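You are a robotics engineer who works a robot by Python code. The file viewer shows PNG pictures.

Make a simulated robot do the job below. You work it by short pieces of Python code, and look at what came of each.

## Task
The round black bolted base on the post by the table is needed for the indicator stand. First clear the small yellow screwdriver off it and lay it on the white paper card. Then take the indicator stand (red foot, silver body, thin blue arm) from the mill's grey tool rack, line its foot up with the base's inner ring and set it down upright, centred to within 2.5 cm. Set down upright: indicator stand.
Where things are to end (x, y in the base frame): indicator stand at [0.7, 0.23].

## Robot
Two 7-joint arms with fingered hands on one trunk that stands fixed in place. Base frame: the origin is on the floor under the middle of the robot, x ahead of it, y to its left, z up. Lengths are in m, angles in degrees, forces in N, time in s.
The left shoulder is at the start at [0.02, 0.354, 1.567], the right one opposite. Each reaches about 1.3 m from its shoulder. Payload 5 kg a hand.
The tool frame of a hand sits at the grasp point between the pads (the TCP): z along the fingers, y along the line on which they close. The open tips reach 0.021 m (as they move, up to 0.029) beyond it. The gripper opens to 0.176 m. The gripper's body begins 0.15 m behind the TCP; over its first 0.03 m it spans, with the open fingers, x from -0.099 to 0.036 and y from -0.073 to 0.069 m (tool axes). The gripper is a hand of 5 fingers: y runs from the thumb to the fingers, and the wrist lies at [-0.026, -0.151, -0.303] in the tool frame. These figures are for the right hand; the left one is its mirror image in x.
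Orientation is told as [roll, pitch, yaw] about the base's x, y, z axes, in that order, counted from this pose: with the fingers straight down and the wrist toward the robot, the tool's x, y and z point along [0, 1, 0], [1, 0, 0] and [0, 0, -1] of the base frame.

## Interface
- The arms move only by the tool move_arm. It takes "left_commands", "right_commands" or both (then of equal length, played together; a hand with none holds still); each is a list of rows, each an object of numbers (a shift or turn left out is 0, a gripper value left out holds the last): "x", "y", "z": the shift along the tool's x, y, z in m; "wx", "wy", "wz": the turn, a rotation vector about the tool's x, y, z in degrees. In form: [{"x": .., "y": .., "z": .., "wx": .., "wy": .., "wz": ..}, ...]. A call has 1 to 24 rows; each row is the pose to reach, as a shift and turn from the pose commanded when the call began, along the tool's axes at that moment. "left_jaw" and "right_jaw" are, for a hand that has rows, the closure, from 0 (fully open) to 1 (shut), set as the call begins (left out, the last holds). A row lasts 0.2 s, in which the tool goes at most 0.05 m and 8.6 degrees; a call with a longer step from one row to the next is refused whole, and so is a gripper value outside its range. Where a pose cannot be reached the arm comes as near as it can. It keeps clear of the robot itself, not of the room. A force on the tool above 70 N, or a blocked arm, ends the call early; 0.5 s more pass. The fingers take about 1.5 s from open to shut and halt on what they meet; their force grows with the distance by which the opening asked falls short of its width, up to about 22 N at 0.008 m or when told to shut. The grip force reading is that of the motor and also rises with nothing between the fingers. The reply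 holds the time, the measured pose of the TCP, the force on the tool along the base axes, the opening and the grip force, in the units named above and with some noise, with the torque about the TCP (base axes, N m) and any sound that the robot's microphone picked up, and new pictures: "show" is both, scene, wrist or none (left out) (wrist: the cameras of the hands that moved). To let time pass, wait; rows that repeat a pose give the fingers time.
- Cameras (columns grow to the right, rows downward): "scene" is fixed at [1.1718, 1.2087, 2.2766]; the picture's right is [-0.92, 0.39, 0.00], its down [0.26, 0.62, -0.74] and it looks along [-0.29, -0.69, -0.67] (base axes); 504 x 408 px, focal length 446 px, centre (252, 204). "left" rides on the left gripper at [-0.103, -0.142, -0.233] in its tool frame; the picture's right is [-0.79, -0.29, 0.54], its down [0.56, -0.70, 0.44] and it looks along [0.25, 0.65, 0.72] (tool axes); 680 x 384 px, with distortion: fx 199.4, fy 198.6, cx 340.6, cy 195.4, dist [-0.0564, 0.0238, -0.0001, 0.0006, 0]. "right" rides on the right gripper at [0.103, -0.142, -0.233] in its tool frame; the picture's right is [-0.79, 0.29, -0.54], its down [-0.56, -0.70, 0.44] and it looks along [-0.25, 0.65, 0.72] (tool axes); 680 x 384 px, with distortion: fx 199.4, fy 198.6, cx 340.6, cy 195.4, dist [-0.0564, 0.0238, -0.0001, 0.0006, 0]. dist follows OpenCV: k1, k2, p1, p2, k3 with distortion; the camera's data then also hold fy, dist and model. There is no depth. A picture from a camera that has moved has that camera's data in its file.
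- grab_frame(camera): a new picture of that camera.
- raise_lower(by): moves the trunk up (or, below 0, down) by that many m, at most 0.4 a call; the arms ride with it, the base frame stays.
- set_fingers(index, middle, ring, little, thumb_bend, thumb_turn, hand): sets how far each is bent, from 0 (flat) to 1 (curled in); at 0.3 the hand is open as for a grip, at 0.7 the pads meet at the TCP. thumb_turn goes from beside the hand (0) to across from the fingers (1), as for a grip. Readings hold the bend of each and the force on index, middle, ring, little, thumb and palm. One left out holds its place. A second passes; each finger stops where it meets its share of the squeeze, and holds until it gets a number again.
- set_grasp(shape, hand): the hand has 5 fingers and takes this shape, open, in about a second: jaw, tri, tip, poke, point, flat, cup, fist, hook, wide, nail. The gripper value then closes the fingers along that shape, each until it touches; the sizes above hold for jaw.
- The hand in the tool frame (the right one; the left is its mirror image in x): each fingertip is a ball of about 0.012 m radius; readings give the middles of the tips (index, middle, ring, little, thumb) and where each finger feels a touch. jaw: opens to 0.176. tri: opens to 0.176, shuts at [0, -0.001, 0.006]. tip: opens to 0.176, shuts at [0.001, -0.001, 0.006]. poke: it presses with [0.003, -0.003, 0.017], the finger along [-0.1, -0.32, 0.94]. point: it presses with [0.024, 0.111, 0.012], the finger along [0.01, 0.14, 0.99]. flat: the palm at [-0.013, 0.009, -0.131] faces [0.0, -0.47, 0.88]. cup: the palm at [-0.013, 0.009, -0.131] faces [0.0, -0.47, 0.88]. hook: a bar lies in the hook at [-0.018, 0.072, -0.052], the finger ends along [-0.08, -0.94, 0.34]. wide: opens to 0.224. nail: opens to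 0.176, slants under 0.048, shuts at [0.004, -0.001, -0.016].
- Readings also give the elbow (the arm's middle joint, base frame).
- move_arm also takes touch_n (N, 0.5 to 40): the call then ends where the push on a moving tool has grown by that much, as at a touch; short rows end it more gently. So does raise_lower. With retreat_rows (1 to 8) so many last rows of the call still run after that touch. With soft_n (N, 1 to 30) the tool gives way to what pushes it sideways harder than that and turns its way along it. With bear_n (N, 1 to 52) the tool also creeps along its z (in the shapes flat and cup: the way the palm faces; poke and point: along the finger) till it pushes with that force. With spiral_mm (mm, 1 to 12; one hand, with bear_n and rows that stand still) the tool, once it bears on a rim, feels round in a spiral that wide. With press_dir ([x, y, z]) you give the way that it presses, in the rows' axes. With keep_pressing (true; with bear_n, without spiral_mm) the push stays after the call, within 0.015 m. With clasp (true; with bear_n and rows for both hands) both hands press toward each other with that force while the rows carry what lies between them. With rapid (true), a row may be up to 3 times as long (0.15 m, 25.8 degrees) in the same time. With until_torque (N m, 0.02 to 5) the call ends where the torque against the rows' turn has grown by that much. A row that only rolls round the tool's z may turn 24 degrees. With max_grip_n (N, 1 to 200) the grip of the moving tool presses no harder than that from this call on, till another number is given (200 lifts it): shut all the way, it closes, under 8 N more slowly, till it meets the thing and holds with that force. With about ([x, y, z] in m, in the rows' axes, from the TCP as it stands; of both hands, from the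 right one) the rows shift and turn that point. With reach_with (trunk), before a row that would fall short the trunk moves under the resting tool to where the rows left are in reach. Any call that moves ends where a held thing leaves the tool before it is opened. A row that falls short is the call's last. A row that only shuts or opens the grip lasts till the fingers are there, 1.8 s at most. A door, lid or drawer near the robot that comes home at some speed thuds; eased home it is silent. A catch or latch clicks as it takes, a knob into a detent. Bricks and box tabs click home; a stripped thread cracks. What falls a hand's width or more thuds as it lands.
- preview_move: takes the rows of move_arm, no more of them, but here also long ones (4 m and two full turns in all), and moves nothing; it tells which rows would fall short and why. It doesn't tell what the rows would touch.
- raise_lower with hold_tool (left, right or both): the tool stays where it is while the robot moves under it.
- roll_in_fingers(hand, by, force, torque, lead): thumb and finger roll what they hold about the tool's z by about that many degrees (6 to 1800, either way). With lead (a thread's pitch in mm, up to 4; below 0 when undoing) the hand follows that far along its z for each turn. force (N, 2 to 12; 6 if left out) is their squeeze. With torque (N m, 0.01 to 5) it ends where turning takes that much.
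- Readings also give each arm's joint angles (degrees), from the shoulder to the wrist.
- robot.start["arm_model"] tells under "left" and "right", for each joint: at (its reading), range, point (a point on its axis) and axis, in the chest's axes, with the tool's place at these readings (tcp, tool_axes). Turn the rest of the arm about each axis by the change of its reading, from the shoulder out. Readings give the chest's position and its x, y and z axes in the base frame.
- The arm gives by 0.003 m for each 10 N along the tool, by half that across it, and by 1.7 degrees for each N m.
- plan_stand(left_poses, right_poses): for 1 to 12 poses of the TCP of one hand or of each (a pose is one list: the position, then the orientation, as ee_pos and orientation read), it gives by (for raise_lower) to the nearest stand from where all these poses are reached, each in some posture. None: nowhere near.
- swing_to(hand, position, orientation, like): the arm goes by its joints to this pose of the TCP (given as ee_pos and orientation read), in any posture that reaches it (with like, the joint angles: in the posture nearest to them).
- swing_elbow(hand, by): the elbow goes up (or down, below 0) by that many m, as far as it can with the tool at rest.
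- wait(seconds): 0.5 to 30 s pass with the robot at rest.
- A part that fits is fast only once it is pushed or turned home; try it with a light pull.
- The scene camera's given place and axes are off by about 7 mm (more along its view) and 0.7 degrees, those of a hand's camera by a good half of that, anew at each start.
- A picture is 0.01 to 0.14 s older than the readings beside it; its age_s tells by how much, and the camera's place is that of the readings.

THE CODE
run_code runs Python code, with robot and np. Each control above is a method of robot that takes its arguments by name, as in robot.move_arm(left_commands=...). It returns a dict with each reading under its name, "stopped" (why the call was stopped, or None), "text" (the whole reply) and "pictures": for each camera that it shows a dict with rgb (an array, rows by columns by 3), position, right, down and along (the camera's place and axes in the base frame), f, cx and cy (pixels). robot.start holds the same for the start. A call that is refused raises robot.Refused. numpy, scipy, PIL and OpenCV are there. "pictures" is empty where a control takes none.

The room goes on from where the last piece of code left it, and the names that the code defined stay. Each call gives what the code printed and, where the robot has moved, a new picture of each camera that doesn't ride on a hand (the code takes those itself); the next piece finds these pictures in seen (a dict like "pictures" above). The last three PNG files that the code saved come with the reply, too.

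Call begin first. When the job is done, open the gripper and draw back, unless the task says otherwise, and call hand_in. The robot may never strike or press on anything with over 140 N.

Request:
begin()

```text
The code runs in /workdir/runs/start0.
time: 0.0
left_ee_pos: [0.5918, 0.6404, 1.6484]
left_orientation: [0.1, -0.2, 0.0]
left_contact_force: [-0.5, 0.1, -0.2]
left_wrist_torque: [-0.02, 0.04, 0.02]
left_gripper_width: 0.1759
left_grasp_force: 0.0
left_shape: jaw
left_bend: [0.3, 0.3, 0.3, 0.3, 0.3, 0.97]
left_finger forces: [0.1, 0.0, 0.1, 0.1, 0.0, 0.0]
left_fingertips: [[-0.0113, 0.1002, 0.0057], [0.0193, 0.1, 0.008], [0.0482, 0.1004, -0.0002], [0.0754, 0.099, -0.0328], [-0.0002, -0.1014, 0.004]]
left_joint angles: [5.9, 108.2, 28.5, 106.3, 103.5, -81.3, 24.4]
left_elbow: [0.0345, 0.8188, 1.7417]
right_ee_pos: [0.6576, -0.089, 1.6875]
right_orientation: [0.0, -0.1, -0.1]
right_contact_force: [-0.5, 0.3, 0.3]
right_wrist_torque: [0.0, 0.04, -0.03]
right_gripper_width: 0.1754
right_grasp_force: 0.1
right_shape: jaw
right_bend: [0.3, 0.3, 0.3, 0.3, 0.3, 0.97]
right_finger forces: [0.1, 0.0, 0.0, 0.0, 0.0, 0.1]
right_fingertips: [[0.011, 0.1, 0.0054], [-0.0193, 0.1002, 0.0071], [-0.0481, 0.1009, 0.0004], [-0.0752, 0.0981, -0.0325], [-0.0004, -0.1007, 0.0043]]
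right_joint angles: [132.1, 26.8, -88.5, 100.3, -85.8, 92.7, -106.3]
right_elbow: [0.3629, -0.5491, 1.8781]
trunk travel left (down, up): [-0.725, 0.076]
chest position: [0.022, 0.0018, 1.5662]
chest axes: [[0.9999, 0.0, -0.0154], [0.0, 1.0, -0.0002], [0.0154, 0.0002, 0.9999]]
at 0 s; pictures: scene
```

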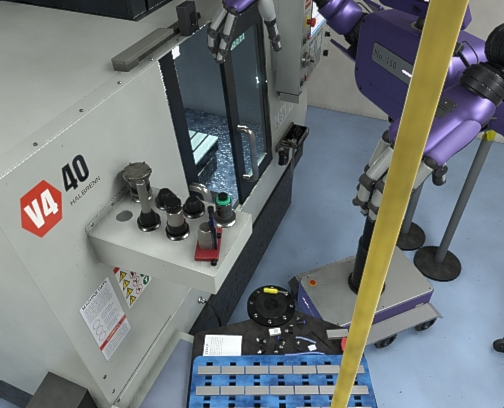

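```python
from PIL import Image
import cv2
print(robot.start.keys())
def save(p,name,s=2):
    im=Image.fromarray(p['rgb']); im=im.resize((im.width*s,im.height*s),Image.LANCZOS); im.save(name)
P={}
for c in ['scene','left','right']:
    r=robot.grab_frame(camera=c)
    print(r.keys() if c=='scene' else '')
    p=r['pictures'][c] if 'pictures' in r else r
    P[c]=p
    print({k:v for k,v in p.items() if k!='rgb'})
    save(p,c+'.png',3 if c=='scene' else 2)
print(robot.start['arm_model'])
```

```text
dict_keys(['stopped', 'text', 'time', 'left_ee_pos', 'left_orientation', 'left_contact_force', 'left_wrist_torque', 'left_gripper_width', 'left_grasp_force', 'left_shape', 'left_bend', 'left_finger forces', 'left_fingertips', 'left_joint angles', 'left_elbow', 'right_ee_pos', 'right_orientation', 'right_contact_force', 'right_wrist_torque', 'right_gripper_width', 'right_grasp_force', 'right_shape', 'right_bend', 'right_finger forces', 'right_fingertips', 'right_joint angles', 'right_elbow', 'trunk travel left (down, up)', 'chest position', 'chest axes', 'pictures', 'arm_model'])
dict_keys(['stopped', 'text', 'taken', 'pictures'])
{'position': array([1.1718, 1.2087, 2.2766]), 'right': array([-0.9212,  0.3892,  0.    ]), 'down': array([ 0.26  ,  0.6155, -0.744 ]), 'along': array([-0.2896, -0.6854, -0.6682]), 'f': 445.8, 'cx': 252.0, 'cy': 204.0, 'age_s': 0.099}

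{'position': array([0.4485, 0.538 , 1.8807]), 'right': array([-0.2856, -0.7912, -0.5409]), 'down': array([-0.7023,  0.5568, -0.4436]), 'along': array([ 0.6522,  0.2532, -0.7146]), 'f': 199.4, 'cx': 340.6, 'cy': 195.4, 'fy': 198.6, 'dist': array([-0.0564,  0.0238, -0.0001,  0.0006,  0.    ]), 'model': 'radial', 'age_s': 0.027}

{'position': array([0.5147, 0.0148, 1.9187]), 'right': array([ 0.2862, -0.7902,  0.5418]), 'down': array([-0.7022, -0.5577, -0.4424]), 'along': array([ 0.6519, -0.2539, -0.7145]), 'f': 199.4, 'cx': 340.6, 'cy': 195.4, 'fy': 198.6, 'dist': array([-0.0564,  0.0238, -0.0001,  0.0006,  0.    ]), 'model': 'radial', 'age_s': 0.019}
{'left': {'at': [5.91, 108.24, 28.54, 106.26, 103.51, -81.27, 24.42], 'range': [[-66.0, 170.0], [-23.0, 147.0], [-147.0, 147.0], [2.0, 144.0], [-164.0, 164.0], [-115.0, 115.0], [-172.0, 172.0]], 'point': [[-0.0025, 0.2681, 0.0004], [-0.0025, 0.3539, 0.0004], [-0.008, 0.4961, 0.047], [0.0093, 0.8225, 0.1761], [0.1339, 0.794, 0.2583], [0.3835, 0.6657, 0.3975], [0.418, 0.6658, 0.3546]], 'axis': [[0.0, -1.0, -0.0002], [0.9931, 0.0, 0.1172], [0.0367, -0.9497, -0.3111], [0.5723, 0.2752, -0.7725], [-0.7967, 0.4095, -0.4444], [-0.3224, -0.91, -0.2607], [-0.6262, -0.0014, 0.7796]], 'slides': [False, False, False, False, False, False, False], 'tcp': [0.5435, 0.64, 0.0996], 'tool_axes': [[0.0001, 1.0, 0.0019], [0.9995, -0.0001, 0.0309], [0.0309, 0.0019, -0.9995]]}, 'right': {'at': [132.06, 26.77, -88.49, 100.34, -85.8, 92.71, -106.26], 'range': [[-66.0, 170.0], [-23.0, 147.0], [-147.0, 147.0], [2.0, 144.0], [-164.0, 164.0], [-115.0, 115.0], [-172.0, 172.0]], 'point': [[-0.0025, -0.2686, 0.0003], [-0.0025, -0.3544, 0.0003], [0.0955, -0.4219, 0.0913], [0.3356, -0.5465, 0.3155], [0.3892, -0.4155, 0.3708], [0.4486, -0.1151, 0.4371], [0.483,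 -0.1151, 0.3942]], 'axis': [[0.0, -1.0, -0.0002], [0.6805, 0.0001, -0.7328], [0.6542, -0.4505, 0.6074], [-0.6889, -0.0236, 0.7245], [0.1895, 0.9588, 0.2115], [-0.7482, 0.2805, -0.6013], [0.6262, -0.0012, -0.7797]], 'slides': [False, False, False, False, False, False, False], 'tcp': [0.6086, -0.0892, 0.1392], 'tool_axes': [[0.0012, 1.0, -0.0005], [0.9995, -0.0012, 0.0308], [0.0308, -0.0006, -0.9995]]}}
at 0 s; pictures: scene.png, left.png, right.png
```

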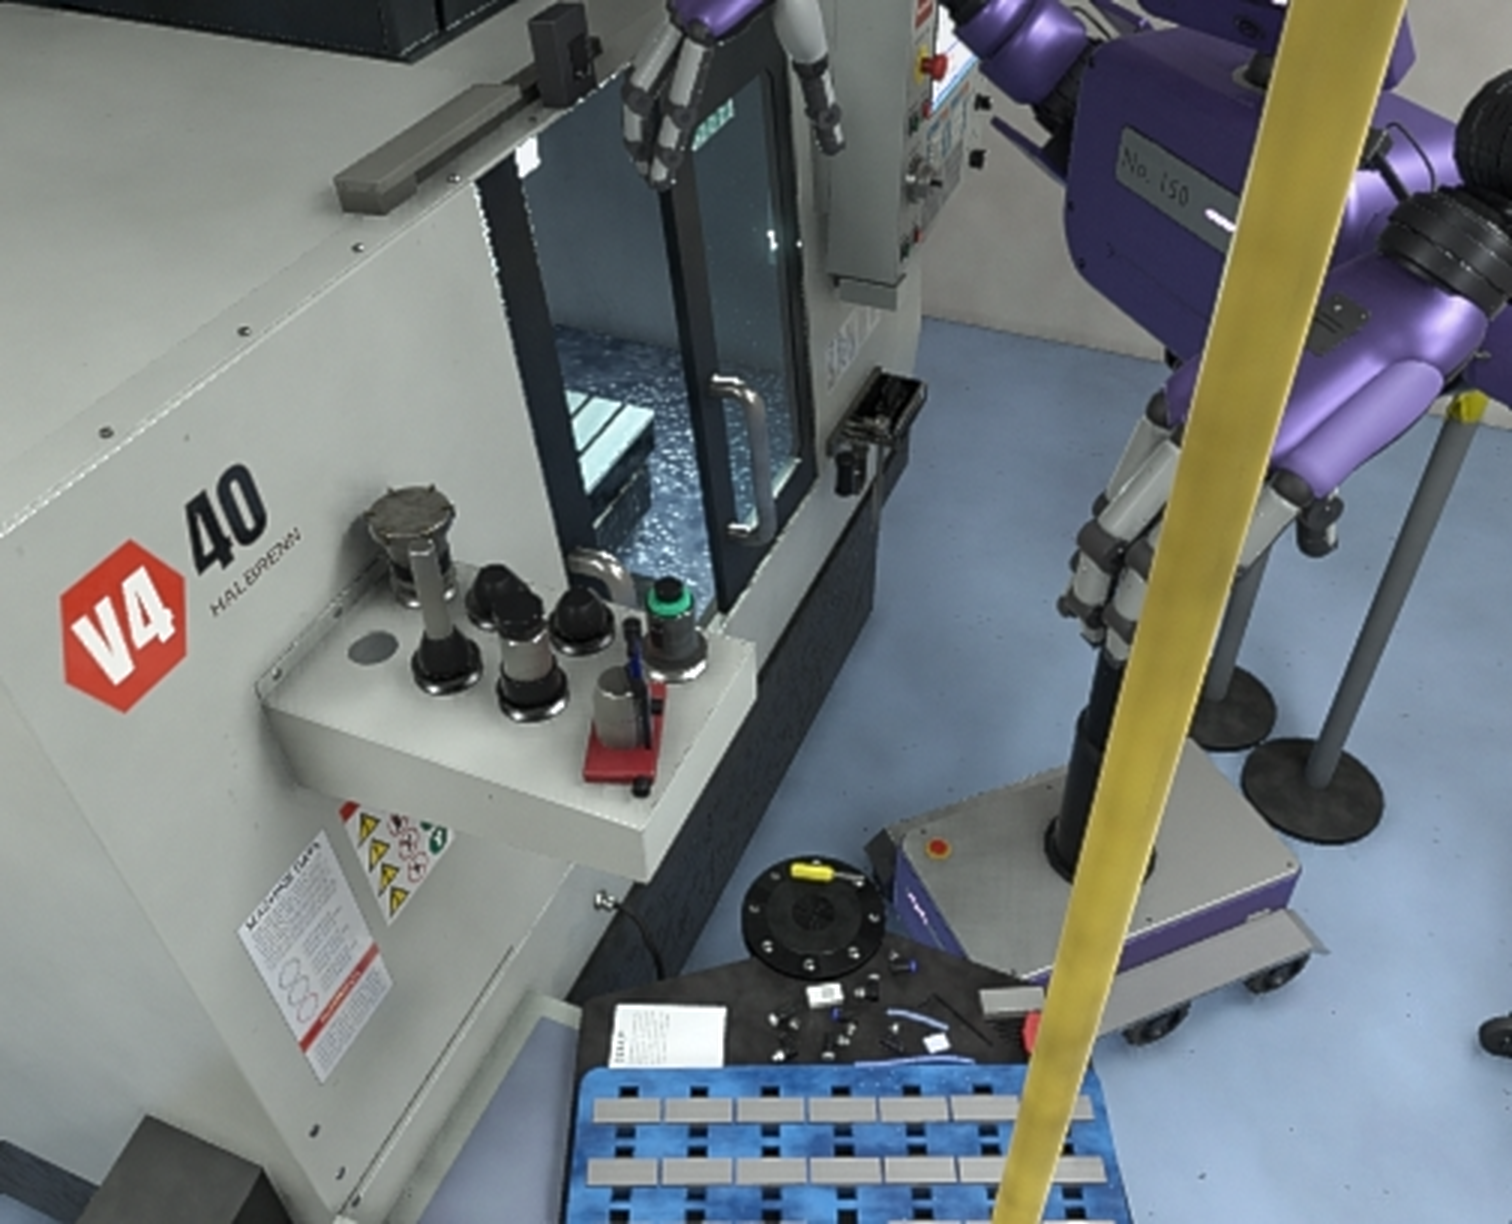

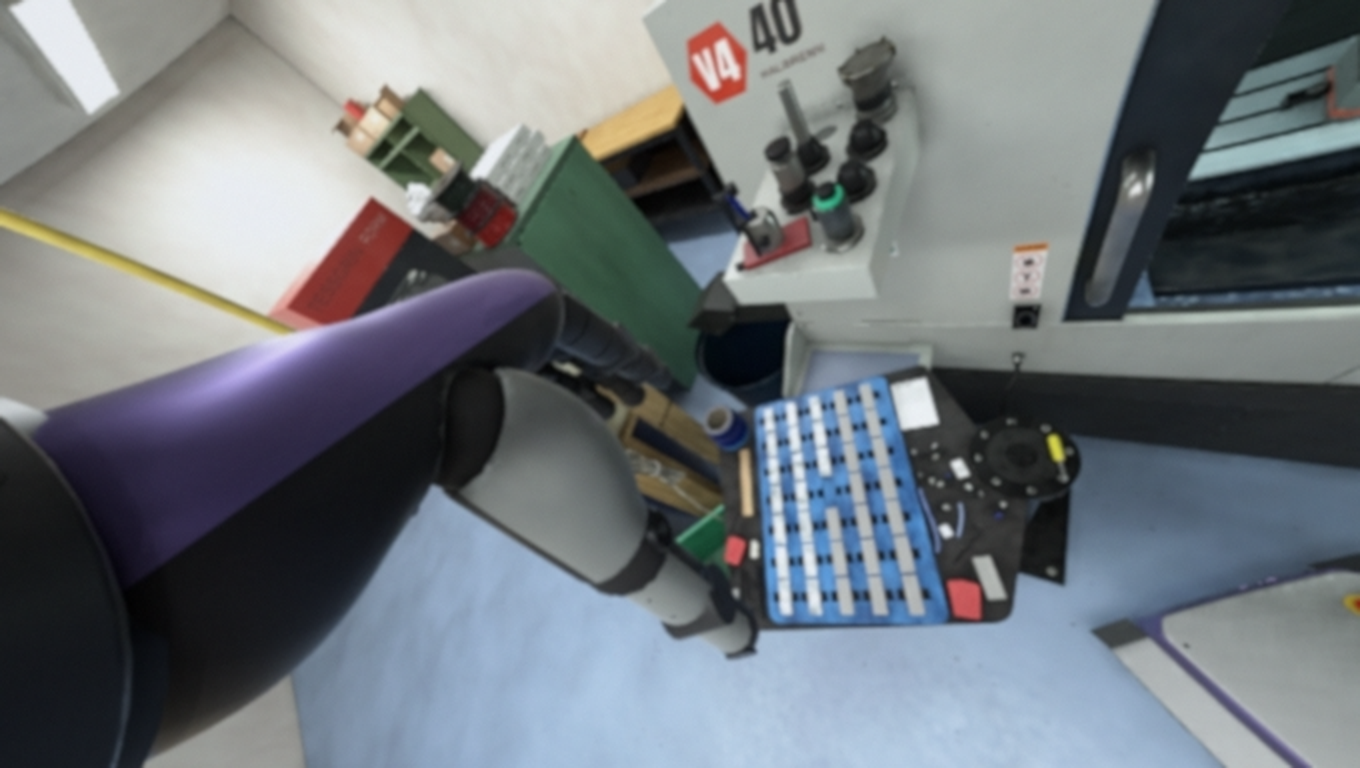

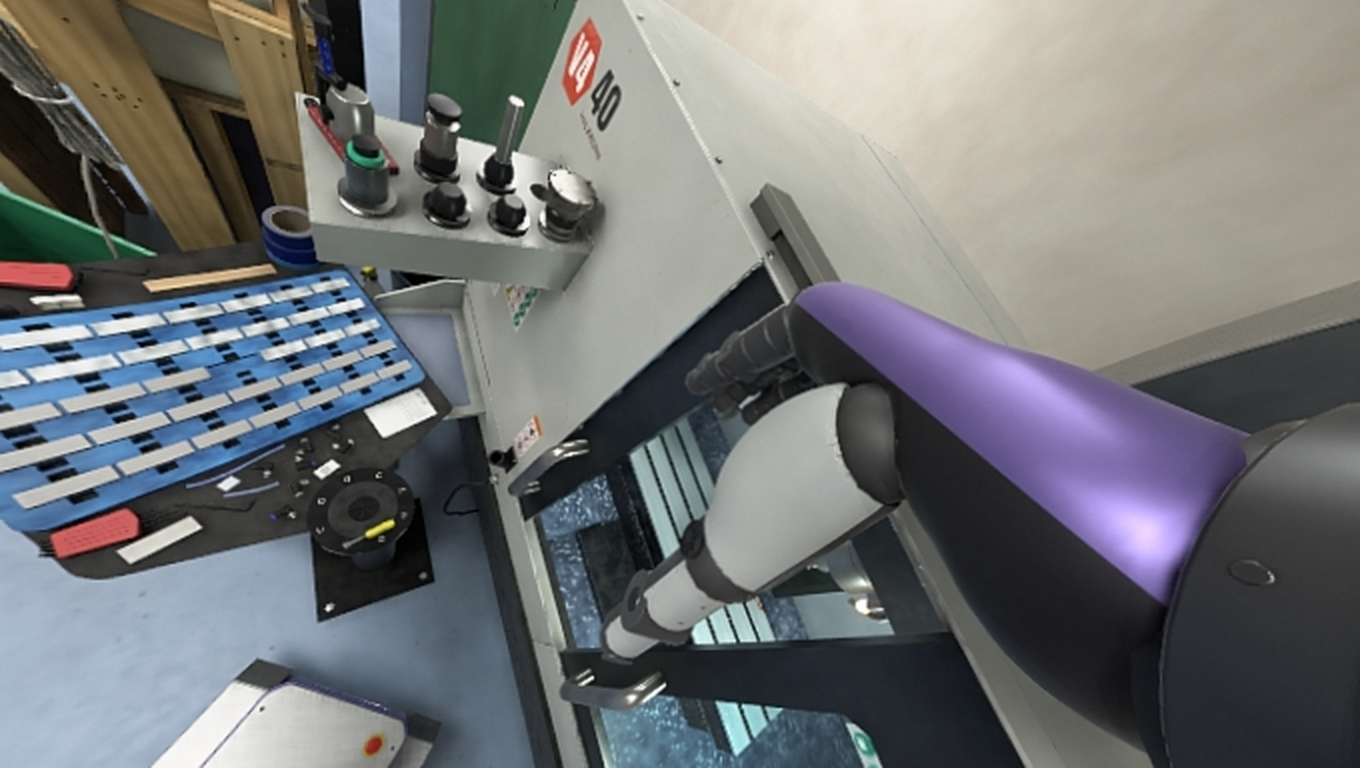

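```python
from scipy.spatial.transform import Rotation as Rot
def ray(p,u,v):
    fx=p['f']; fy=p.get('fy',fx)
    if 'dist' in p:
        K=np.array([[fx,0,p['cx']],[0,fy,p['cy']],[0,0,1.]])
        x,y=cv2.undistortPointsIter(np.array([[[u,v]]],float),K,np.array(p['dist'],float),None,None,(3,100,1e-9))[0,0]
    else:
        x=(u-p['cx'])/fx;y=(v-p['cy'])/fy
    d=x*np.array(p['right'])+y*np.array(p['down'])+np.array(p['along'])
    return np.array(p['position']),d/np.linalg.norm(d)
def proj(p,X):
    X=np.atleast_2d(X)-p['position']
    c=np.stack([X@p['right'],X@p['down'],X@p['along']],1)
    x=c[:,0]/c[:,2];y=c[:,1]/c[:,2]
    if 'dist' in p:
        k1,k2,p1,p2,k3=p['dist'];r2=x*x+y*y;f=1+k1*r2+k2*r2*r2+k3*r2**3
        x,y=x*f+2*p1*x*y+p2*(r2+2*x*x),y*f+p1*(r2+2*y*y)+2*p2*x*y
    return np.stack([x*p['f']+p['cx'],y*p.get('fy',p['f'])+p['cy']],1)
def tri(obs):
    A=np.zeros((3,3));b=np.zeros(3);rs=[]
    for p,u,v in obs:
        o,d=ray(p,u,v);M=np.eye(3)-np.outer(d,d);A+=M;b+=M@o;rs.append((o,M))
    X=np.linalg.solve(A,b)
    return X.round(4),[round(float(np.linalg.norm(M@(X-o))),4) for o,M in rs]
def onz(p,u,v,z):
    o,d=ray(p,u,v);return o+d*(z-o[2])/d[2]
def U(p,u,v,s): return (p,(u+.5)/s-.5,(v+.5)/s-.5)
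S,L,R=P['scene'],P['left'],P['right']
print('base',tri([U(S,815,915,3),U(L,1023,455,2),U(R,363,510,2)]))
print('handle',tri([U(S,812,872,3),U(L,1056,447,2),U(R,380,529,2)]))
print('card',tri([U(S,670,1036,3),U(L,915,403,2),U(R,400,413,2)]))
print('body top',tri([U(S,617,682,3),U(L,762,215,2),U(R,349,95,2)]))
print('green top',tri([U(S,668,585,3),U(L,826,190,2),U(R,366,143,2)]))
print('arm top',tri([U(S,632,625,3),U(L,730,187,2),U(R,318,15,2)]))
def crop(p,u0,v0,u1,v1,s,name):
    im=Image.fromarray(p['rgb'][v0:v1,u0:u1]); im=im.resize((im.width*s,im.height*s),Image.BICUBIC); im.save(name)
crop(S,160,170,270,290,9,'a.png')
crop(L,340,70,450,160,10,'b.png')
crop(R,130,0,260,130,8,'c.png')
```

```text
base (array([0.6911, 0.2272, 0.7481]), [0.0194, 0.0126, 0.0093])
handle (array([0.6703, 0.1702, 0.7631]), [0.0197, 0.0132, 0.0102])
card (array([0.9343, 0.3223, 0.7446]), [0.0165, 0.0125, 0.0095])
body top (array([0.9808, 0.4443, 1.506 ]), [0.0077, 0.0071, 0.0059])
green top (array([0.9099, 0.3674, 1.5239]), [0.0094, 0.0084, 0.009])
arm top (array([0.9707, 0.464 , 1.581 ]), [0.0084, 0.0073, 0.008])
at 0 s; pictures: a.png, b.png, c.png
```

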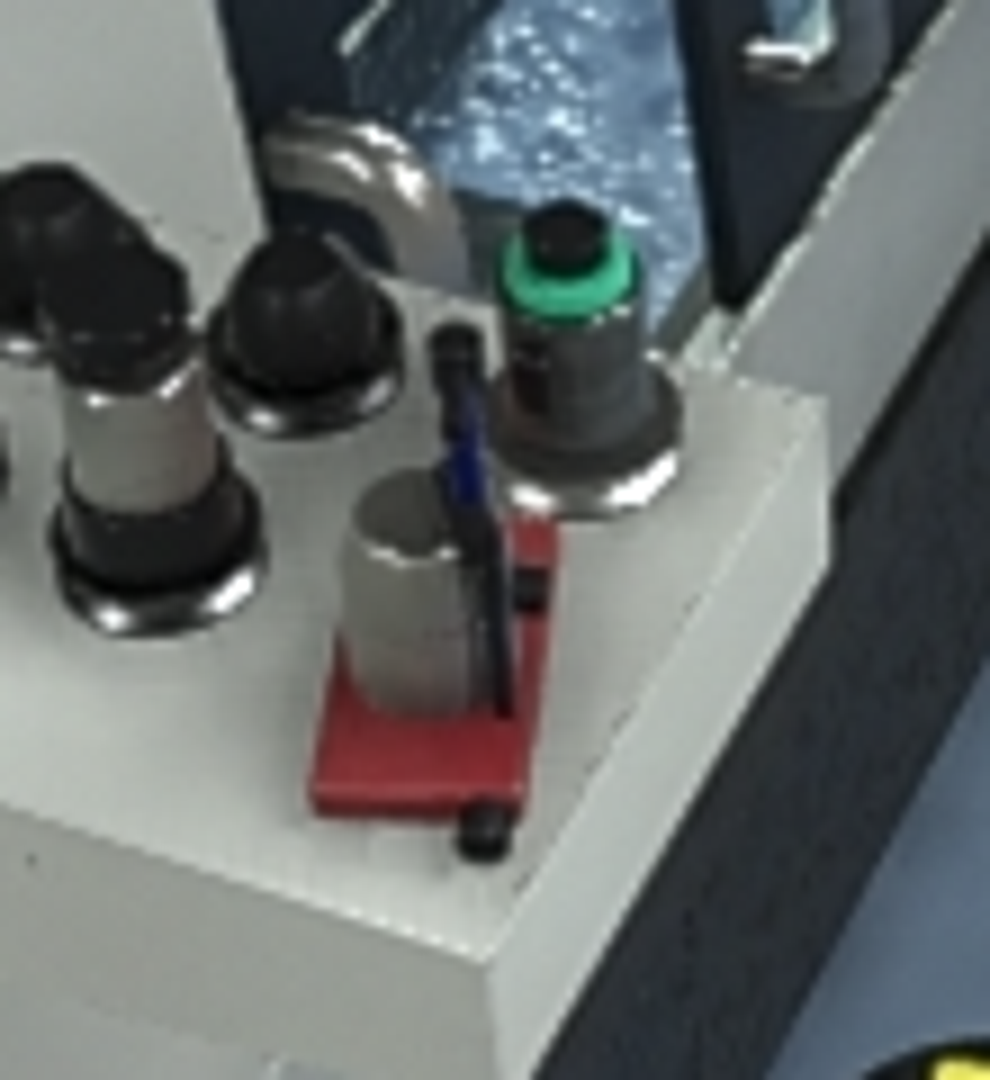

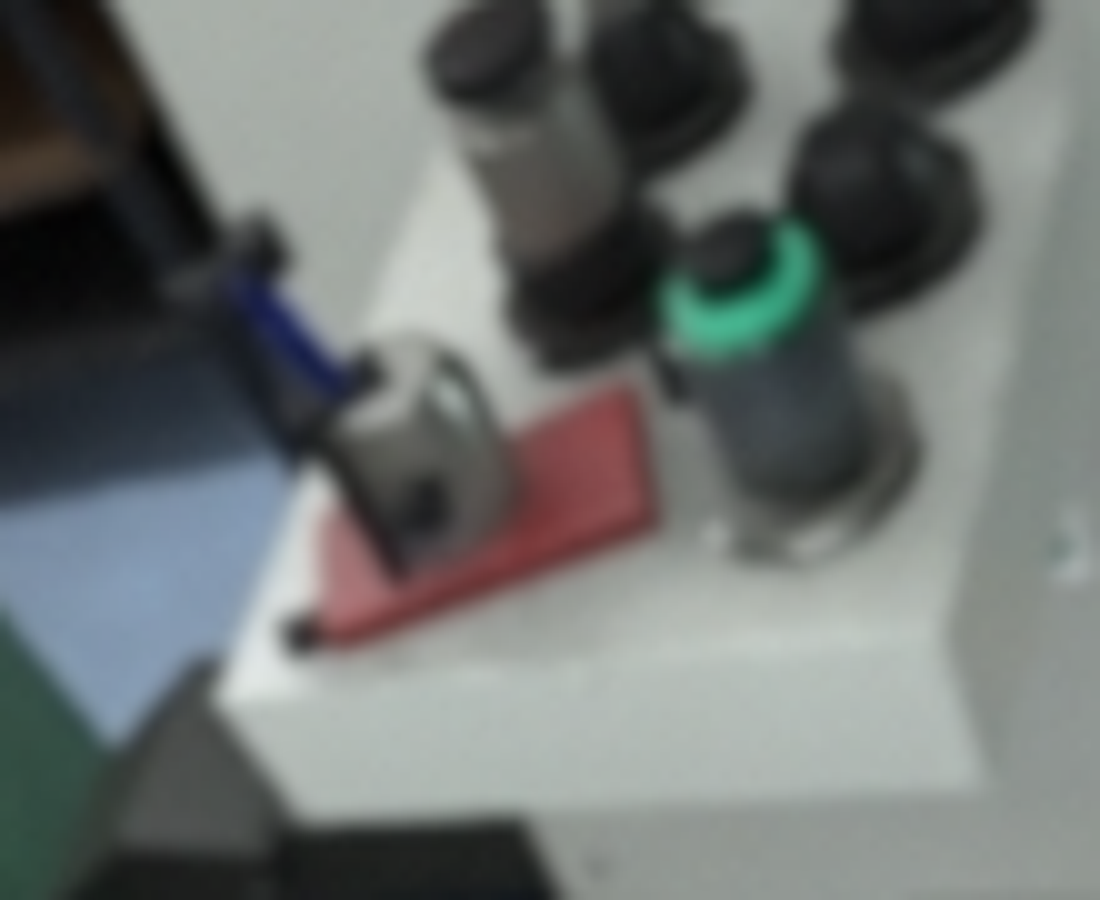

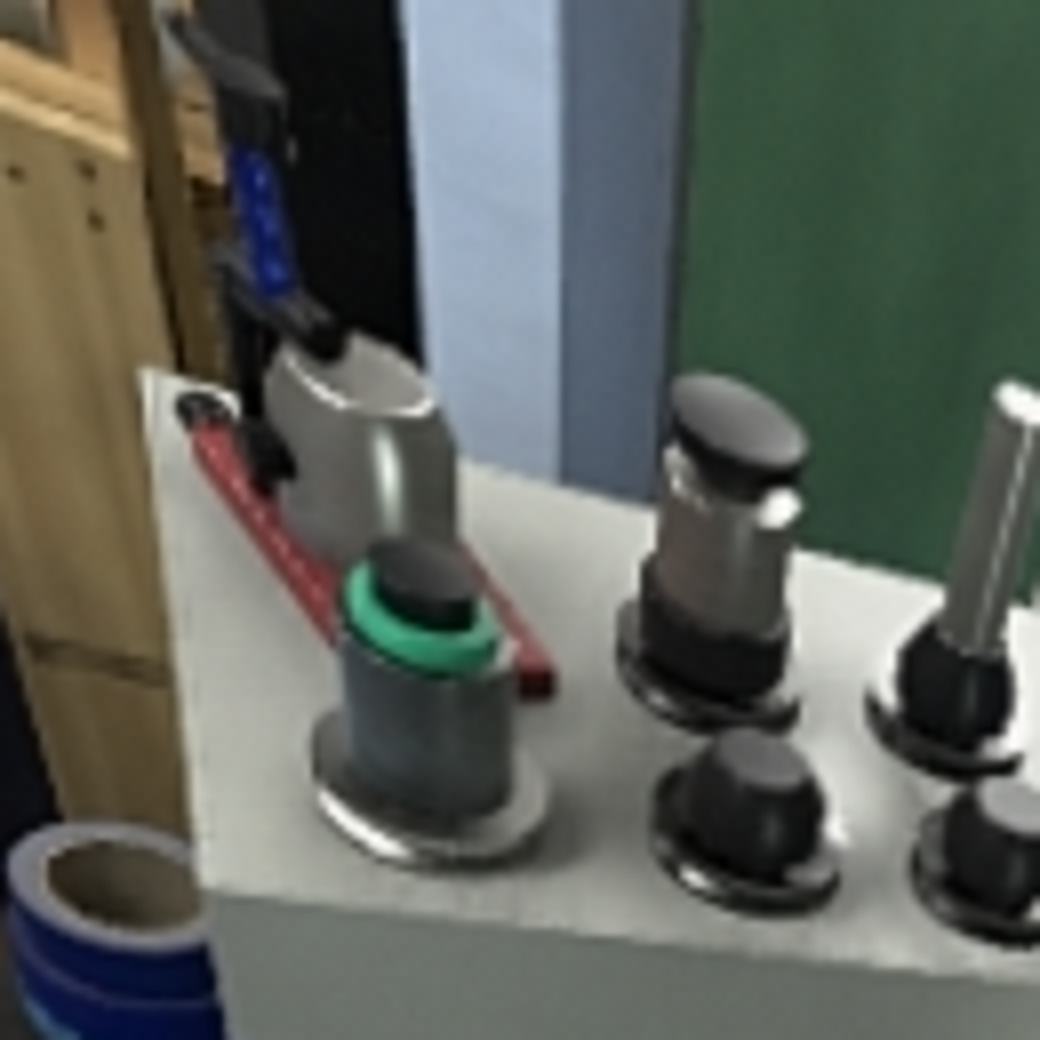

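```python
def C(p,u0,v0,s): return lambda u,v:(p,u0+(u+.5)/s-.5,v0+(v+.5)/s-.5)
a=C(S,160,170,9);b=C(L,340,70,10);c=C(R,130,0,8)
print('rack c1',tri([a(487,965),b(220,700),c(145,370)]))
print('rack c2',tri([a(826,398),b(945,625),c(200,890)]))
print('rack c2 low',tri([a(830,560),b(985,785),U(R,317,261,2)]))
print('rack c3 wall',tri([U(S,390,560,3),U(L,910,88,2),U(R,590,250,2)]))
print('rack c4 wall',tri([U(S,262,695,3),U(R,520,155,2)]))
print('foot 1',tri([a(525,790),b(325,635),c(195,430)]))
print('foot 2',tri([a(560,520),b(650,505)]))
print('foot 3',tri([b(630,380),c(545,668)]))
print('foot 4',onz(*a(310,795),1.45))
print('body top',tri([a(405,510),b(395,385),c(355,375)]))
print('door handle L top',tri([U(L,1140,155,2),U(R,585,447,2)]))
print('door handle L bot',tri([U(L,1095,300,2),U(R,515,490,2)]))
print('sticker',tri([U(L,1029,270,2),U(R,527,438,2)]))
print('mill top corner',tri([U(S,478,180,3),U(R,762,262,2)]))
print('V4',tri([U(S,124,625,3),U(L,716,62,2),U(R,582,60,2)]))
for n,(u,v) in dict(t1=(585,1000),t2=(1045,990),t3=(590,1075),t4=(1100,1075)).items(): print(n,onz(*U(S,u,v,3),0.745))
for n,(u,v) in dict(t1=(920,368),t2=(1012,615),t3=(730,625),t4=(745,405)).items(): print(n,onz(*U(L,u,v,2),0.745))
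crop(S,190,270,360,380,7,'a.png')
crop(L,430,170,560,270,9,'b.png')
crop(R,130,180,240,300,9,'c.png')
```

```text
rack c1 (array([1.001 , 0.543 , 1.4341]), [0.01, 0.0096, 0.0102])
rack c2 (array([0.8335, 0.3756, 1.4363]), [0.011, 0.0107, 0.0091])
rack c2 low (array([0.8338, 0.3769, 1.3665]), [0.012, 0.0116, 0.0099])
rack c3 wall (array([1.1146, 0.1143, 1.4309]), [0.0099, 0.0087, 0.0064])
rack c4 wall (array([1.2348, 0.308 , 1.4405]), [0.023, 0.023])
foot 1 (array([0.9753, 0.5029, 1.4501]), [0.0102, 0.0095, 0.0105])
foot 2 (array([0.9263, 0.4166, 1.4606]), [0.0061, 0.0061])
foot 3 (array([0.9935, 0.3828, 1.4457]), [0.0071, 0.0071])
foot 4 [1.02098907 0.48731671 1.45      ]
body top (array([0.9822, 0.4467, 1.5076]), [0.0058, 0.0071, 0.007])
door handle L top (array([ 0.9024, -0.0939,  1.2072]), [0.0084, 0.0084])
door handle L bot (array([ 0.8511, -0.0399,  0.9341]), [0.006, 0.006])
sticker (array([0.9581, 0.0062, 0.9878]), [0.0087, 0.0087])
mill top corner (array([ 0.9306, -0.0855,  1.7098]), [0.0056, 0.0056])
V4 (array([1.3304, 0.3218, 1.5937]), [0.0102, 0.0119, 0.0103])
t1 [1.0055652 0.2424915 0.745    ]
t2 [0.44835887 0.4618777  0.745     ]
t3 [1.03149708 0.34561063 0.745     ]
t4 [0.44997416 0.59129964 0.745     ]
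t1 [1.02990308 0.24674615 0.745     ]
t2 [0.44787892 0.45943453 0.745     ]
t3 [0.66150668 1.06887497 0.745     ]
t4 [1.25941735 0.74220192 0.745     ]
at 0 s; pictures: a.png, b.png, c.png
```

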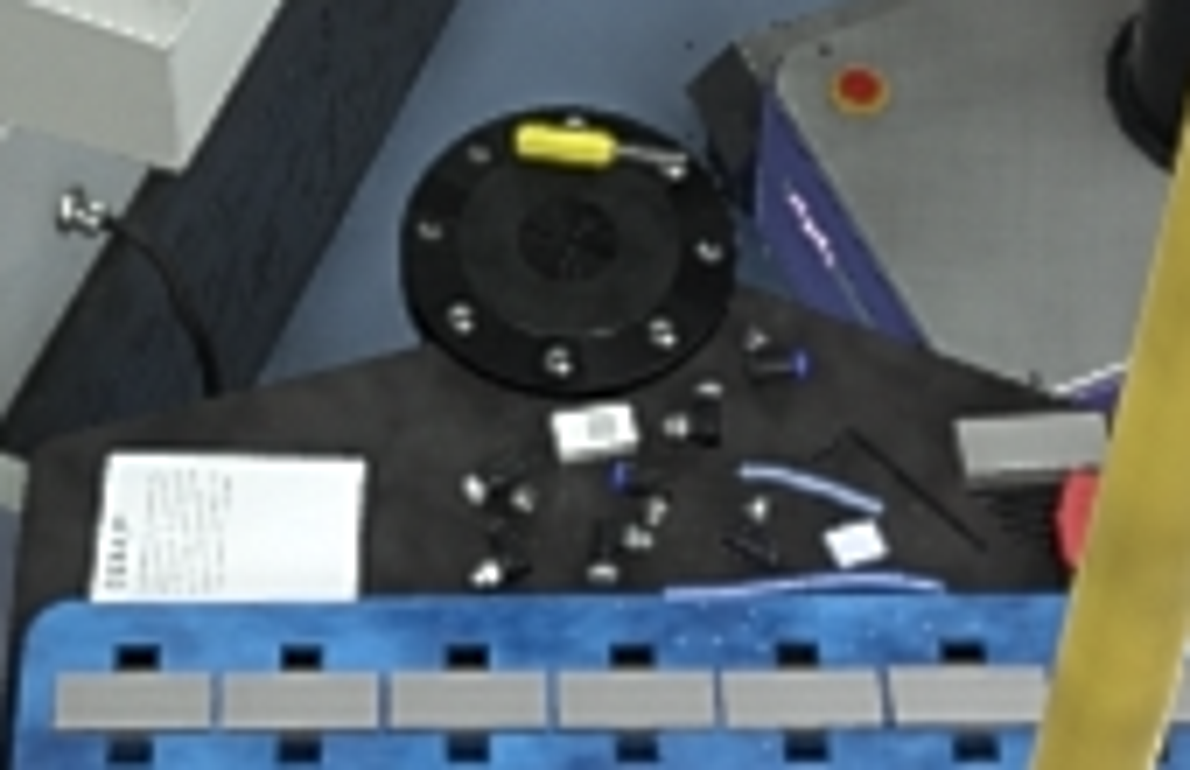

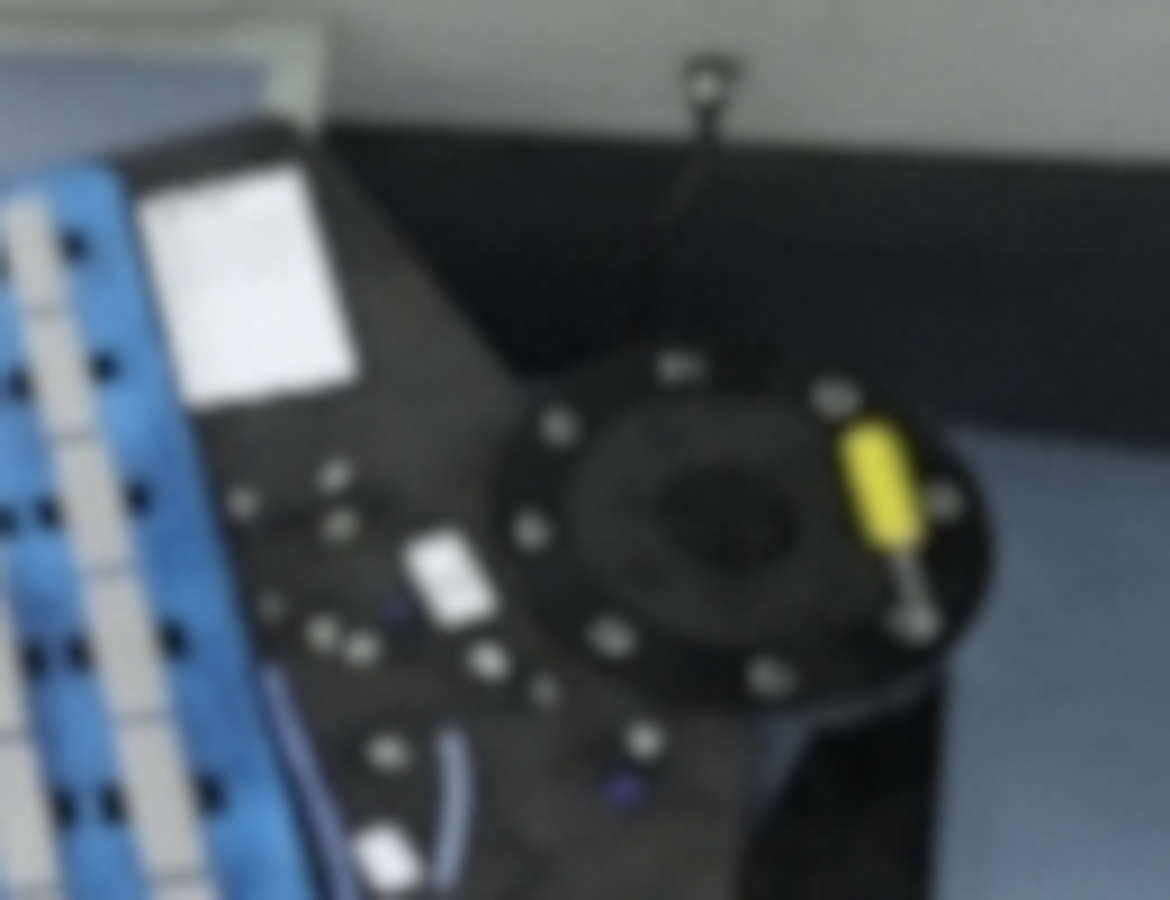

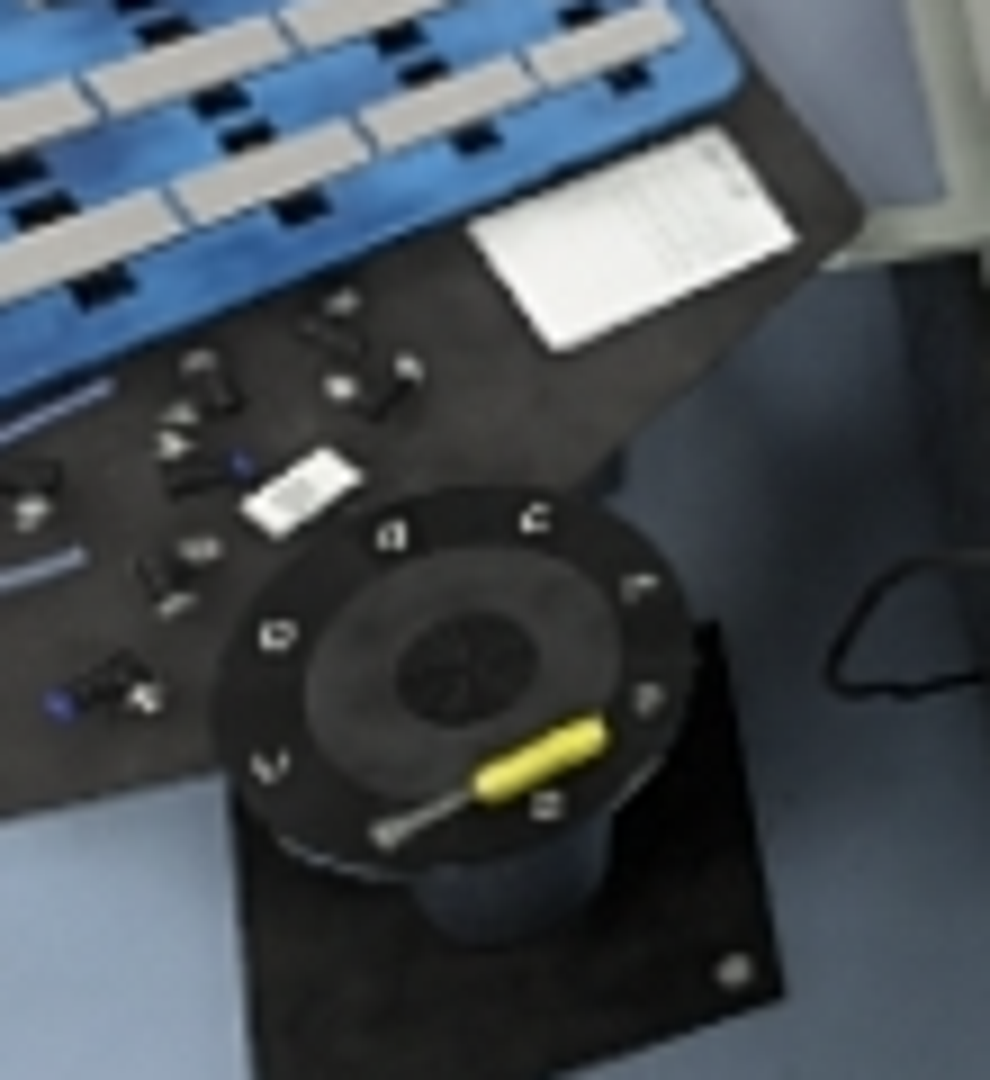

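```python
R0=np.array([[0,1,0],[1,0,0],[0,0,-1.]]).T
def RM(o): return Rot.from_euler('xyz',o,degrees=True).as_matrix()@R0
def OR(Rm): return Rot.from_matrix(Rm@R0.T).as_euler('xyz',degrees=True)
last=dict(robot.start)
def upd(r):
    global last
    last=r; return r
def pose(h): return np.array(last[h+'_ee_pos']),RM(last[h+'_orientation'])
def mkrows(h,pos,Rm,step=0.03,ang=6,p0=None,Rs=None):
    if p0 is None: p0,Rs=pose(h)
    d=Rs.T@(np.array(pos)-p0); w=Rot.from_matrix(Rs.T@Rm).as_rotvec(degrees=True)
    n=int(max(1,np.ceil(np.linalg.norm(d)/step),np.ceil(np.linalg.norm(w)/ang)))
    return [dict(zip(['x','y','z','wx','wy','wz'],map(float,np.r_[d,w]*(i+1)/n))) for i in range(n)]
def rep(h,r=None):
    r=r or last
    print('stop:',r['stopped'],'| pos',r[h+'_ee_pos'],r[h+'_orientation'],'F',r[h+'_contact_force'],'T',r[h+'_wrist_torque'],'w',r[h+'_gripper_width'],'g',r[h+'_grasp_force'],'\n  q',r[h+'_joint angles'],'elb',r[h+'_elbow'],'ff',r[h+'_finger forces'])
def goto(h,pos,o=None,step=0.03,ang=6,quiet=False,**kw):
    Rm=pose(h)[1] if o is None else (RM(o) if np.ndim(o)==1 else o)
    for it in range(6):
        rows=mkrows(h,pos,Rm,step,ang)
        r=upd(robot.move_arm(**{h+'_commands':rows[:24]},**kw))
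        if r['stopped'] or len(rows)<=24: break
    if not quiet: rep(h)
    return r
def prev(h,pos,o,n=8):
    Rm=RM(o) if np.ndim(o)==1 else o
    rows=mkrows(h,pos,Rm,0.05,8)
    if len(rows)>24: rows=[rows[int(i)] for i in np.linspace(0,len(rows)-1,24)]
    r=robot.preview_move(**{h+'_commands':rows}); print(r['text']); return r
def grab(c):
    return robot.grab_frame(camera=c)['pictures'][c]
AM=robot.start['arm_model']
def fk(h,q,chest=None):
    m=AM[h]; T=np.eye(4); pts=[]
    for i in range(7):
        p=np.array(m['point'][i]); ax=np.array(m['axis'][i]); ax=ax/np.linalg.norm(ax)
        pts.append(T[:3,:3]@p+T[:3,3])
        Ri=Rot.from_rotvec(ax*np.radians(q[i]-m['at'][i])).as_matrix()
        Ti=np.eye(4);Ti[:3,:3]=Ri;Ti[:3,3]=p-Ri@p; T=T@Ti
    tcp=T[:3,:3]@np.array(m['tcp'])+T[:3,3]; Rt=T[:3,:3]@np.array(m['tool_axes']).T
    cp,cA=chest or (np.array(last['chest position']),np.array(last['chest axes']).T)
    return cp+cA@tcp,cA@Rt,np.array([cp+cA@p for p in pts])
for h in ['left','right']:
    t,Rt,pts=fk(h,last[h+'_joint angles']); print(t,OR(Rt)); print(pts.round(3))
for yaw in [67,-113]:
    print(robot.plan_stand(left_poses=[[0.67,0.17,0.765,0,0,yaw],[0.93,0.32,0.755,0,0,yaw]])['text'])
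print(robot.plan_stand(right_poses=[[0.67,0.17,0.765,0,0,67],[0.93,0.32,0.755,0,0,40]])['text'])
print(robot.plan_stand(left_poses=[[0.67,0.17,0.765,0,0,67],[0.93,0.32,0.755,0,0,0]])['text'])
prev('left',[0.6,0.4,1.1],[0,0,0])
```

```text
[0.56677383 0.64185462 1.6563785 ] [ 0.10881606 -0.80616256 -0.03402212]
[[0.02  0.27  1.567]
 [0.02  0.356 1.567]
 [0.015 0.498 1.613]
 [0.034 0.824 1.742]
 [0.16  0.796 1.822]
 [0.412 0.668 1.957]
 [0.446 0.668 1.913]]
[ 0.63296234 -0.08774601  1.69668544] [-0.01935864 -0.91997952 -0.08860849]
[[ 0.02  -0.267  1.567]
 [ 0.02  -0.353  1.567]
 [ 0.119 -0.42   1.656]
 [ 0.362 -0.545  1.877]
 [ 0.417 -0.414  1.931]
 [ 0.477 -0.114  1.997]
 [ 0.511 -0.114  1.954]]
by: -0.6
by: -0.7
by: None
by: -0.3
every row is in reach
left fingertips at the last pose, as now bent (base frame): [[0.697, 0.389, 1.095], [0.697, 0.419, 1.094], [0.698, 0.448, 1.101], [0.695, 0.475, 1.133], [0.496, 0.4, 1.097]]
at 0 s; pictures: scene
```

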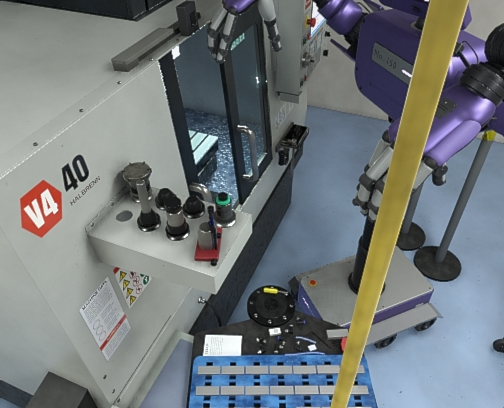

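```python
def onplane(p,u,v,n,c):
    o,d=ray(p,u,v);n=np.array(n);return o+d*(c-n@o)/(n@d)
for n,(u,v) in dict(pend_wall=(828,275),pend_top=(828,10),door_r=(815,470),door_l=(720,610),tray=(845,430),floor=(872,605)).items():
    print(n,onplane(*U(S,u,v,3),[1,-1,0],1.0).round(3))
print('floor edge',onz(*U(S,872,605,3),0),onz(*U(S,700,960,3),0))
# yellow post: plane in each picture
def plane(p,a,b,s):
    o,d1=ray(*U(p,*a,s));_,d2=ray(*U(p,*b,s));n=np.cross(d1,d2);n/=np.linalg.norm(n);return n,n@o
n1,c1=plane(S,(1345,0),(1040,1224),3);n2,c2=plane(L,(0,217),(280,330),2)
for z in [1,1.5,2,2.5]: print(np.linalg.solve(np.array([n1,n2,[0,0,1]]),[c1,c2,z]))
for o in [[0,0,67],[0,0,-113],[0,0,-23],[0,0,0],[0,0,45],[0,-20,0],[0,-20,-23],[0,-20,67],[0,0,-90],[0,0,-60]]:
    print(o,[robot.plan_stand(**{h+'_poses':[p+o]})['text'] for h in ['left','right'] for p in ([0.67,0.17,0.765],[0.93,0.32,0.755])])
```

```text
pend_wall [ 0.164 -0.836  1.08 ]
pend_top [ 0.201 -0.799  1.567]
door_r [ 0.189 -0.811  0.658]
door_l [ 0.538 -0.462  0.68 ]
tray [ 0.055 -0.945  0.637]
floor [-0.175 -1.175 -0.136]
floor edge [-0.0985253  -1.04000034  0.        ] [ 0.68837596 -0.22479524  0.        ]
[0.38397857 0.47793529 1.        ]
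[0.71325984 0.7847759  1.5       ]
[1.04254111 1.09161652 2.        ]
[1.37182238 1.39845713 2.5       ]
[0, 0, 67] ['by: -0.1', 'by: -0.6', 'by: -0.2', 'by: None']
[0, 0, -113] ['by: -0.3', 'by: -0.7', 'by: None', 'by: None']
[0, 0, -23] ['by: 0.0', 'by: -0.4', 'by: -0.3', 'by: None']
[0, 0, 0] ['by: 0.0', 'by: -0.3', 'by: -0.2', 'by: None']
[0, 0, 45] ['by: 0.0', 'by: -0.4', 'by: -0.2', 'by: None']
[0, -20, 0] ['by: 0.0', 'by: -0.2', 'by: -0.2', 'by: -0.6']
[0, -20, -23] ['by: 0.0', 'by: -0.3', 'by: -0.3', 'by: None']
[0, -20, 67] ['by: -0.2', 'by: -0.6', 'by: -0.2', 'by: -0.7']
[0, 0, -90] ['by: -0.2', 'by: -0.7', 'by: None', 'by: None']
[0, 0, -60] ['by: -0.1', 'by: -0.7', 'by: -0.6', 'by: None']
at 0 s; pictures: scene
```

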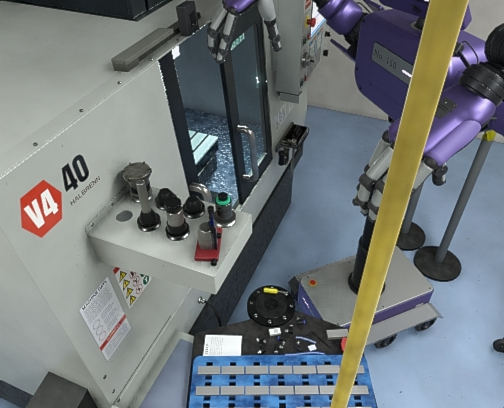

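```python
from scipy.optimize import least_squares
OFF={}
for h in ['left','right']:
    t,Rt,pts=fk(h,last[h+'_joint angles']); p,Rm=pose(h); OFF[h]=(Rt.T@(p-t),Rt.T@Rm); print(OFF[h][0])
def fk2(h,q,chest=None):
    t,Rt,pts=fk(h,q,chest); return t+Rt@OFF[h][0],Rt@OFF[h][1],pts
def ik(h,pos,o,q0,dz=0,elb=None,w=0.0005):
    Rm=RM(o) if np.ndim(o)==1 else o
    ch=(np.array(last['chest position'])+[0,0,dz],np.array(last['chest axes']).T)
    rg=np.array(AM[h]['range'])
    def f(q):
        t,Rt,pts=fk2(h,q,ch)
        e=[t-pos,0.3*Rot.from_matrix(Rt.T@Rm).as_rotvec(),w*np.radians(q-np.array(q0))]
        if elb is not None: e.append(0.01*(pts[3]-elb))
        return np.concatenate(e)
    s=least_squares(f,np.clip(q0,rg[:,0]+3.1,rg[:,1]-3.1),bounds=(rg[:,0]+3,rg[:,1]-3))
    t,Rt,pts=fk2(h,s.x,ch)
    return s.x.round(1),round(float(np.linalg.norm(s.fun[:6])),4),pts[3].round(3),pts[5].round(3)
qL=last['left_joint angles']
def tilt(yaw,ty=0,tx=0):
    return RM([0,0,yaw])@Rot.from_euler('y',ty,degrees=True).as_matrix()@Rot.from_euler('x',tx,degrees=True).as_matrix()
for dz in [0,-0.15,-0.3]:
  for yaw,ty,tx in [(67,0,0),(67,-20,0),(30,0,0),(0,0,0),(0,0,-20),(30,-10,-15),(30,0,-20)]:
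    Rm=tilt(yaw,ty,tx)
    print(dz,yaw,ty,tx,Rm[:,2].round(2),ik('left',np.array([0.92,0.32,0.755]),Rm,[40,20,0,60,0,0,0],dz))
for o in [[0,-20,0],[0,-30,0],[0,-20,30]]:
    prev('left',[0.92,0.32,0.755],o)
prev('left',[0.67,0.17,0.765],[0,0,67])
```

```text
[-0.0014548   0.02491215  0.00832706]
[-0.00121311  0.02448877  0.00958026]
0 67 0 0 [ 0.  0. -1.] (array([ 54. ,  -9.7, -21.7,   8.8, -28.8, -63.4, 101. ]), 0.0035, array([0.436, 0.258, 1.306]), array([0.82 , 0.168, 1.065]))
0 67 -20 0 [ 0.31 -0.13 -0.94] (array([ 28.5, -12.4,   4.1,  51. , -50.3, -54.8,  93.7]), 0.0, array([0.284, 0.251, 1.155]), array([0.729, 0.207, 1.036]))
0 30 0 0 [ 0.  0. -1.] (array([ 30.2,  -8.4,   2.6,  52.6, -33.4, -52.7,  42.9]), 0.0, array([0.3  , 0.284, 1.158]), array([0.751, 0.255, 1.064]))
0 0 0 0 [ 0.  0. -1.] (array([ 28.1,   2.4,  -5.9,  56.9,   2. , -47.1,   4.9]), 0.0, array([0.286, 0.373, 1.143]), array([0.741, 0.348, 1.064]))
0 0 0 -20 [ 0.34  0.   -0.94] (array([ 16.8,   0.8,  -2.4,  63.5,  -2.5, -22.6,   4.6]), 0.0, array([0.199, 0.361, 1.099]), array([0.646, 0.348, 0.984]))
0 30 -10 -15 [ 0.31 -0.02 -0.95] (array([ 21.5, -18.6,  20.7,  60.7, -50.8, -27. ,  44.8]), 0.0, array([0.226, 0.209, 1.135]), array([0.665, 0.255, 0.999]))
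0 30 0 -20 [ 0.3   0.17 -0.94] (array([ 21.5,  -7.6,  -6.4,  55.3, -59.5, -41.5,  70.7]), 0.0, array([0.234, 0.285, 1.12 ]), array([0.669, 0.207, 0.984]))
-0.15 67 0 0 [ 0.  0. -1.] (array([ 41.5, -12.7,  -1.6,  50.8, -45. , -84.1,  77.1]), 0.0, array([0.369, 0.245, 1.076]), array([0.825, 0.166, 1.064]))
-0.15 67 -20 0 [ 0.31 -0.13 -0.94] (array([ 27.3, -20. ,  10.7,  72.4, -50.6, -65. ,  74.8]), 0.0, array([0.267, 0.191, 1.014]), array([0.729, 0.207, 1.036]))
-0.15 30 0 0 [ 0.  0. -1.] (array([ 29.5, -11.6,   4.3,  72.4, -31.2, -68.6,  31.1]), 0.0, array([0.292, 0.258, 1.008]), array([0.751, 0.255, 1.064]))
-0.15 0 0 0 [ 0.  0. -1.] (array([ 28.2,   4.8,  -7.5,  75.8,   3.8, -65.8,   6.7]), 0.0, array([0.286, 0.393, 0.995]), array([0.741, 0.348, 1.064]))
-0.15 0 0 -20 [ 0.34  0.   -0.94] (array([ 15.4,   3.5,  -5.2,  84.3,  -1.2, -42. ,   7.1]), 0.0, array([0.187, 0.383, 0.946]), array([0.646, 0.348, 0.984]))
-0.15 30 -10 -15 [ 0.31 -0.02 -0.95] (array([ 19.2, -20. ,  13.4,  81.4, -37.9, -44.6,  30.9]), 0.0, array([0.208, 0.193, 0.982]), array([0.665, 0.255, 0.999]))
-0.15 30 0 -20 [ 0.3   0.17 -0.94] (array([ 18.8, -17.9,   5.9,  77.7, -52.6, -46.2,  40.8]), 0.0, array([0.207, 0.205, 0.977]), array([0.669, 0.207, 0.984]))
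-0.3 67 0 0 [ 0.  0. -1.] (array([ 44.2, -16.3,   2.1,  64.5, -49.6, -94.7,  64.7]), 0.0, array([0.38 , 0.217, 0.948]), array([0.825, 0.166, 1.064]))
-0.3 67 -20 0 [ 0.31 -0.13 -0.94] (array([ 31.1, -20. ,   6.1,  84.5, -47.4, -79.8,  66.5]), 0.0, array([0.293, 0.189, 0.882]), array([0.729, 0.207, 1.036]))
-0.3 30 0 0 [ 0.  0. -1.] (array([ 34.5, -13.1,   3.8,  83.4, -31. , -83.1,  24.4]), 0.0, array([0.325, 0.245, 0.886]), array([0.751, 0.255, 1.064]))
-0.3 0 0 0 [ 0.  0. -1.] (array([ 33.6,   6.4,  -8.3,  86.6,   5.8, -81.7,   7.9]), 0.0, array([0.324, 0.406, 0.873]), array([0.741, 0.348, 1.064]))
-0.3 0 0 -20 [ 0.34  0.   -0.94] (array([ 19.7,   5.9,  -6.6,  97.8,   0.7, -59.4,   8.5]), 0.0, array([0.221, 0.403, 0.811]), array([0.646, 0.348, 0.984]))
-0.3 30 -10 -15 [ 0.31 -0.02 -0.95] (array([ 22.7, -20. ,   8.6,  94.4, -34.7, -61.3,  25. ]), 0.0, array([0.234, 0.19 , 0.846]), array([0.665, 0.255, 0.999]))
-0.3 30 0 -20 [ 0.3   0.17 -0.94] (array([ 22. , -20. ,   3.8,  91.4, -46.7, -59.6,  27.7]), 0.0, array([0.229, 0.187, 0.844]), array([0.669, 0.207, 0.984]))
left hand would fall short: row 15, 16, 17, 18, 19, 20, 21 (row 15: joint 1, 2 at its end (1 is at the shoulder); short by 0.041 m and 1.0 degrees; another posture of the arm reaches the last pose; with reach_with the robot looks for a place from which the rows are in reach)
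left fingertips at the last pose, as now bent (base frame): [[1.013, 0.309, 0.784], [1.013, 0.339, 0.783], [1.012, 0.368, 0.79], [0.998, 0.395, 0.819], [0.824, 0.32, 0.718]]
left hand would fall short: row 14, 15, 16, 17, 18, 19, 20, 21 (row 14: joint 1, 2 at its end (1 is at the shoulder); short by 0.005 m and 0.0 degrees; another posture of the arm reaches the last pose; with reach_with the robot looks for a place from which the rows are in reach)
left fingertips at the last pose, as now bent (base frame): [[1.007, 0.309, 0.801], [1.007, 0.339, 0.8], [1.005, 0.368, 0.806], [0.986, 0.395, 0.833], [0.832, 0.32, 0.702]]
left hand would fall short: row 14, 15, 16, 17, 18, 19, 20, 21 (row 14: joint 1, 2 at its end (1 is at the shoulder); short by 0.025 m and 1.0 degrees; another posture of the arm reaches the last pose; with reach_with the robot looks for a place from which the rows are in reach)
left fingertips at the last pose, as now bent (base frame): [[1.006, 0.359, 0.784], [0.991, 0.385, 0.783], [0.975, 0.409, 0.79], [0.95, 0.426, 0.819], [0.836, 0.274, 0.717]]
left hand would fall short: row 14, 15, 16, 17, 18, 19, 20, 21 (row 14: joint 1, 2 at its end (1 is at the shoulder); short by 0.048 m and 3.0 degrees; another posture of the arm reaches the last pose; with reach_with the robot looks for a place from which the rows are in reach)
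left fingertips at the last pose, as now bent (base frame): [[0.716, 0.258, 0.76], [0.689, 0.27, 0.759], [0.662, 0.282, 0.766], [0.636, 0.29, 0.798], [0.628, 0.077, 0.762]]
at 0 s; pictures: scene
```

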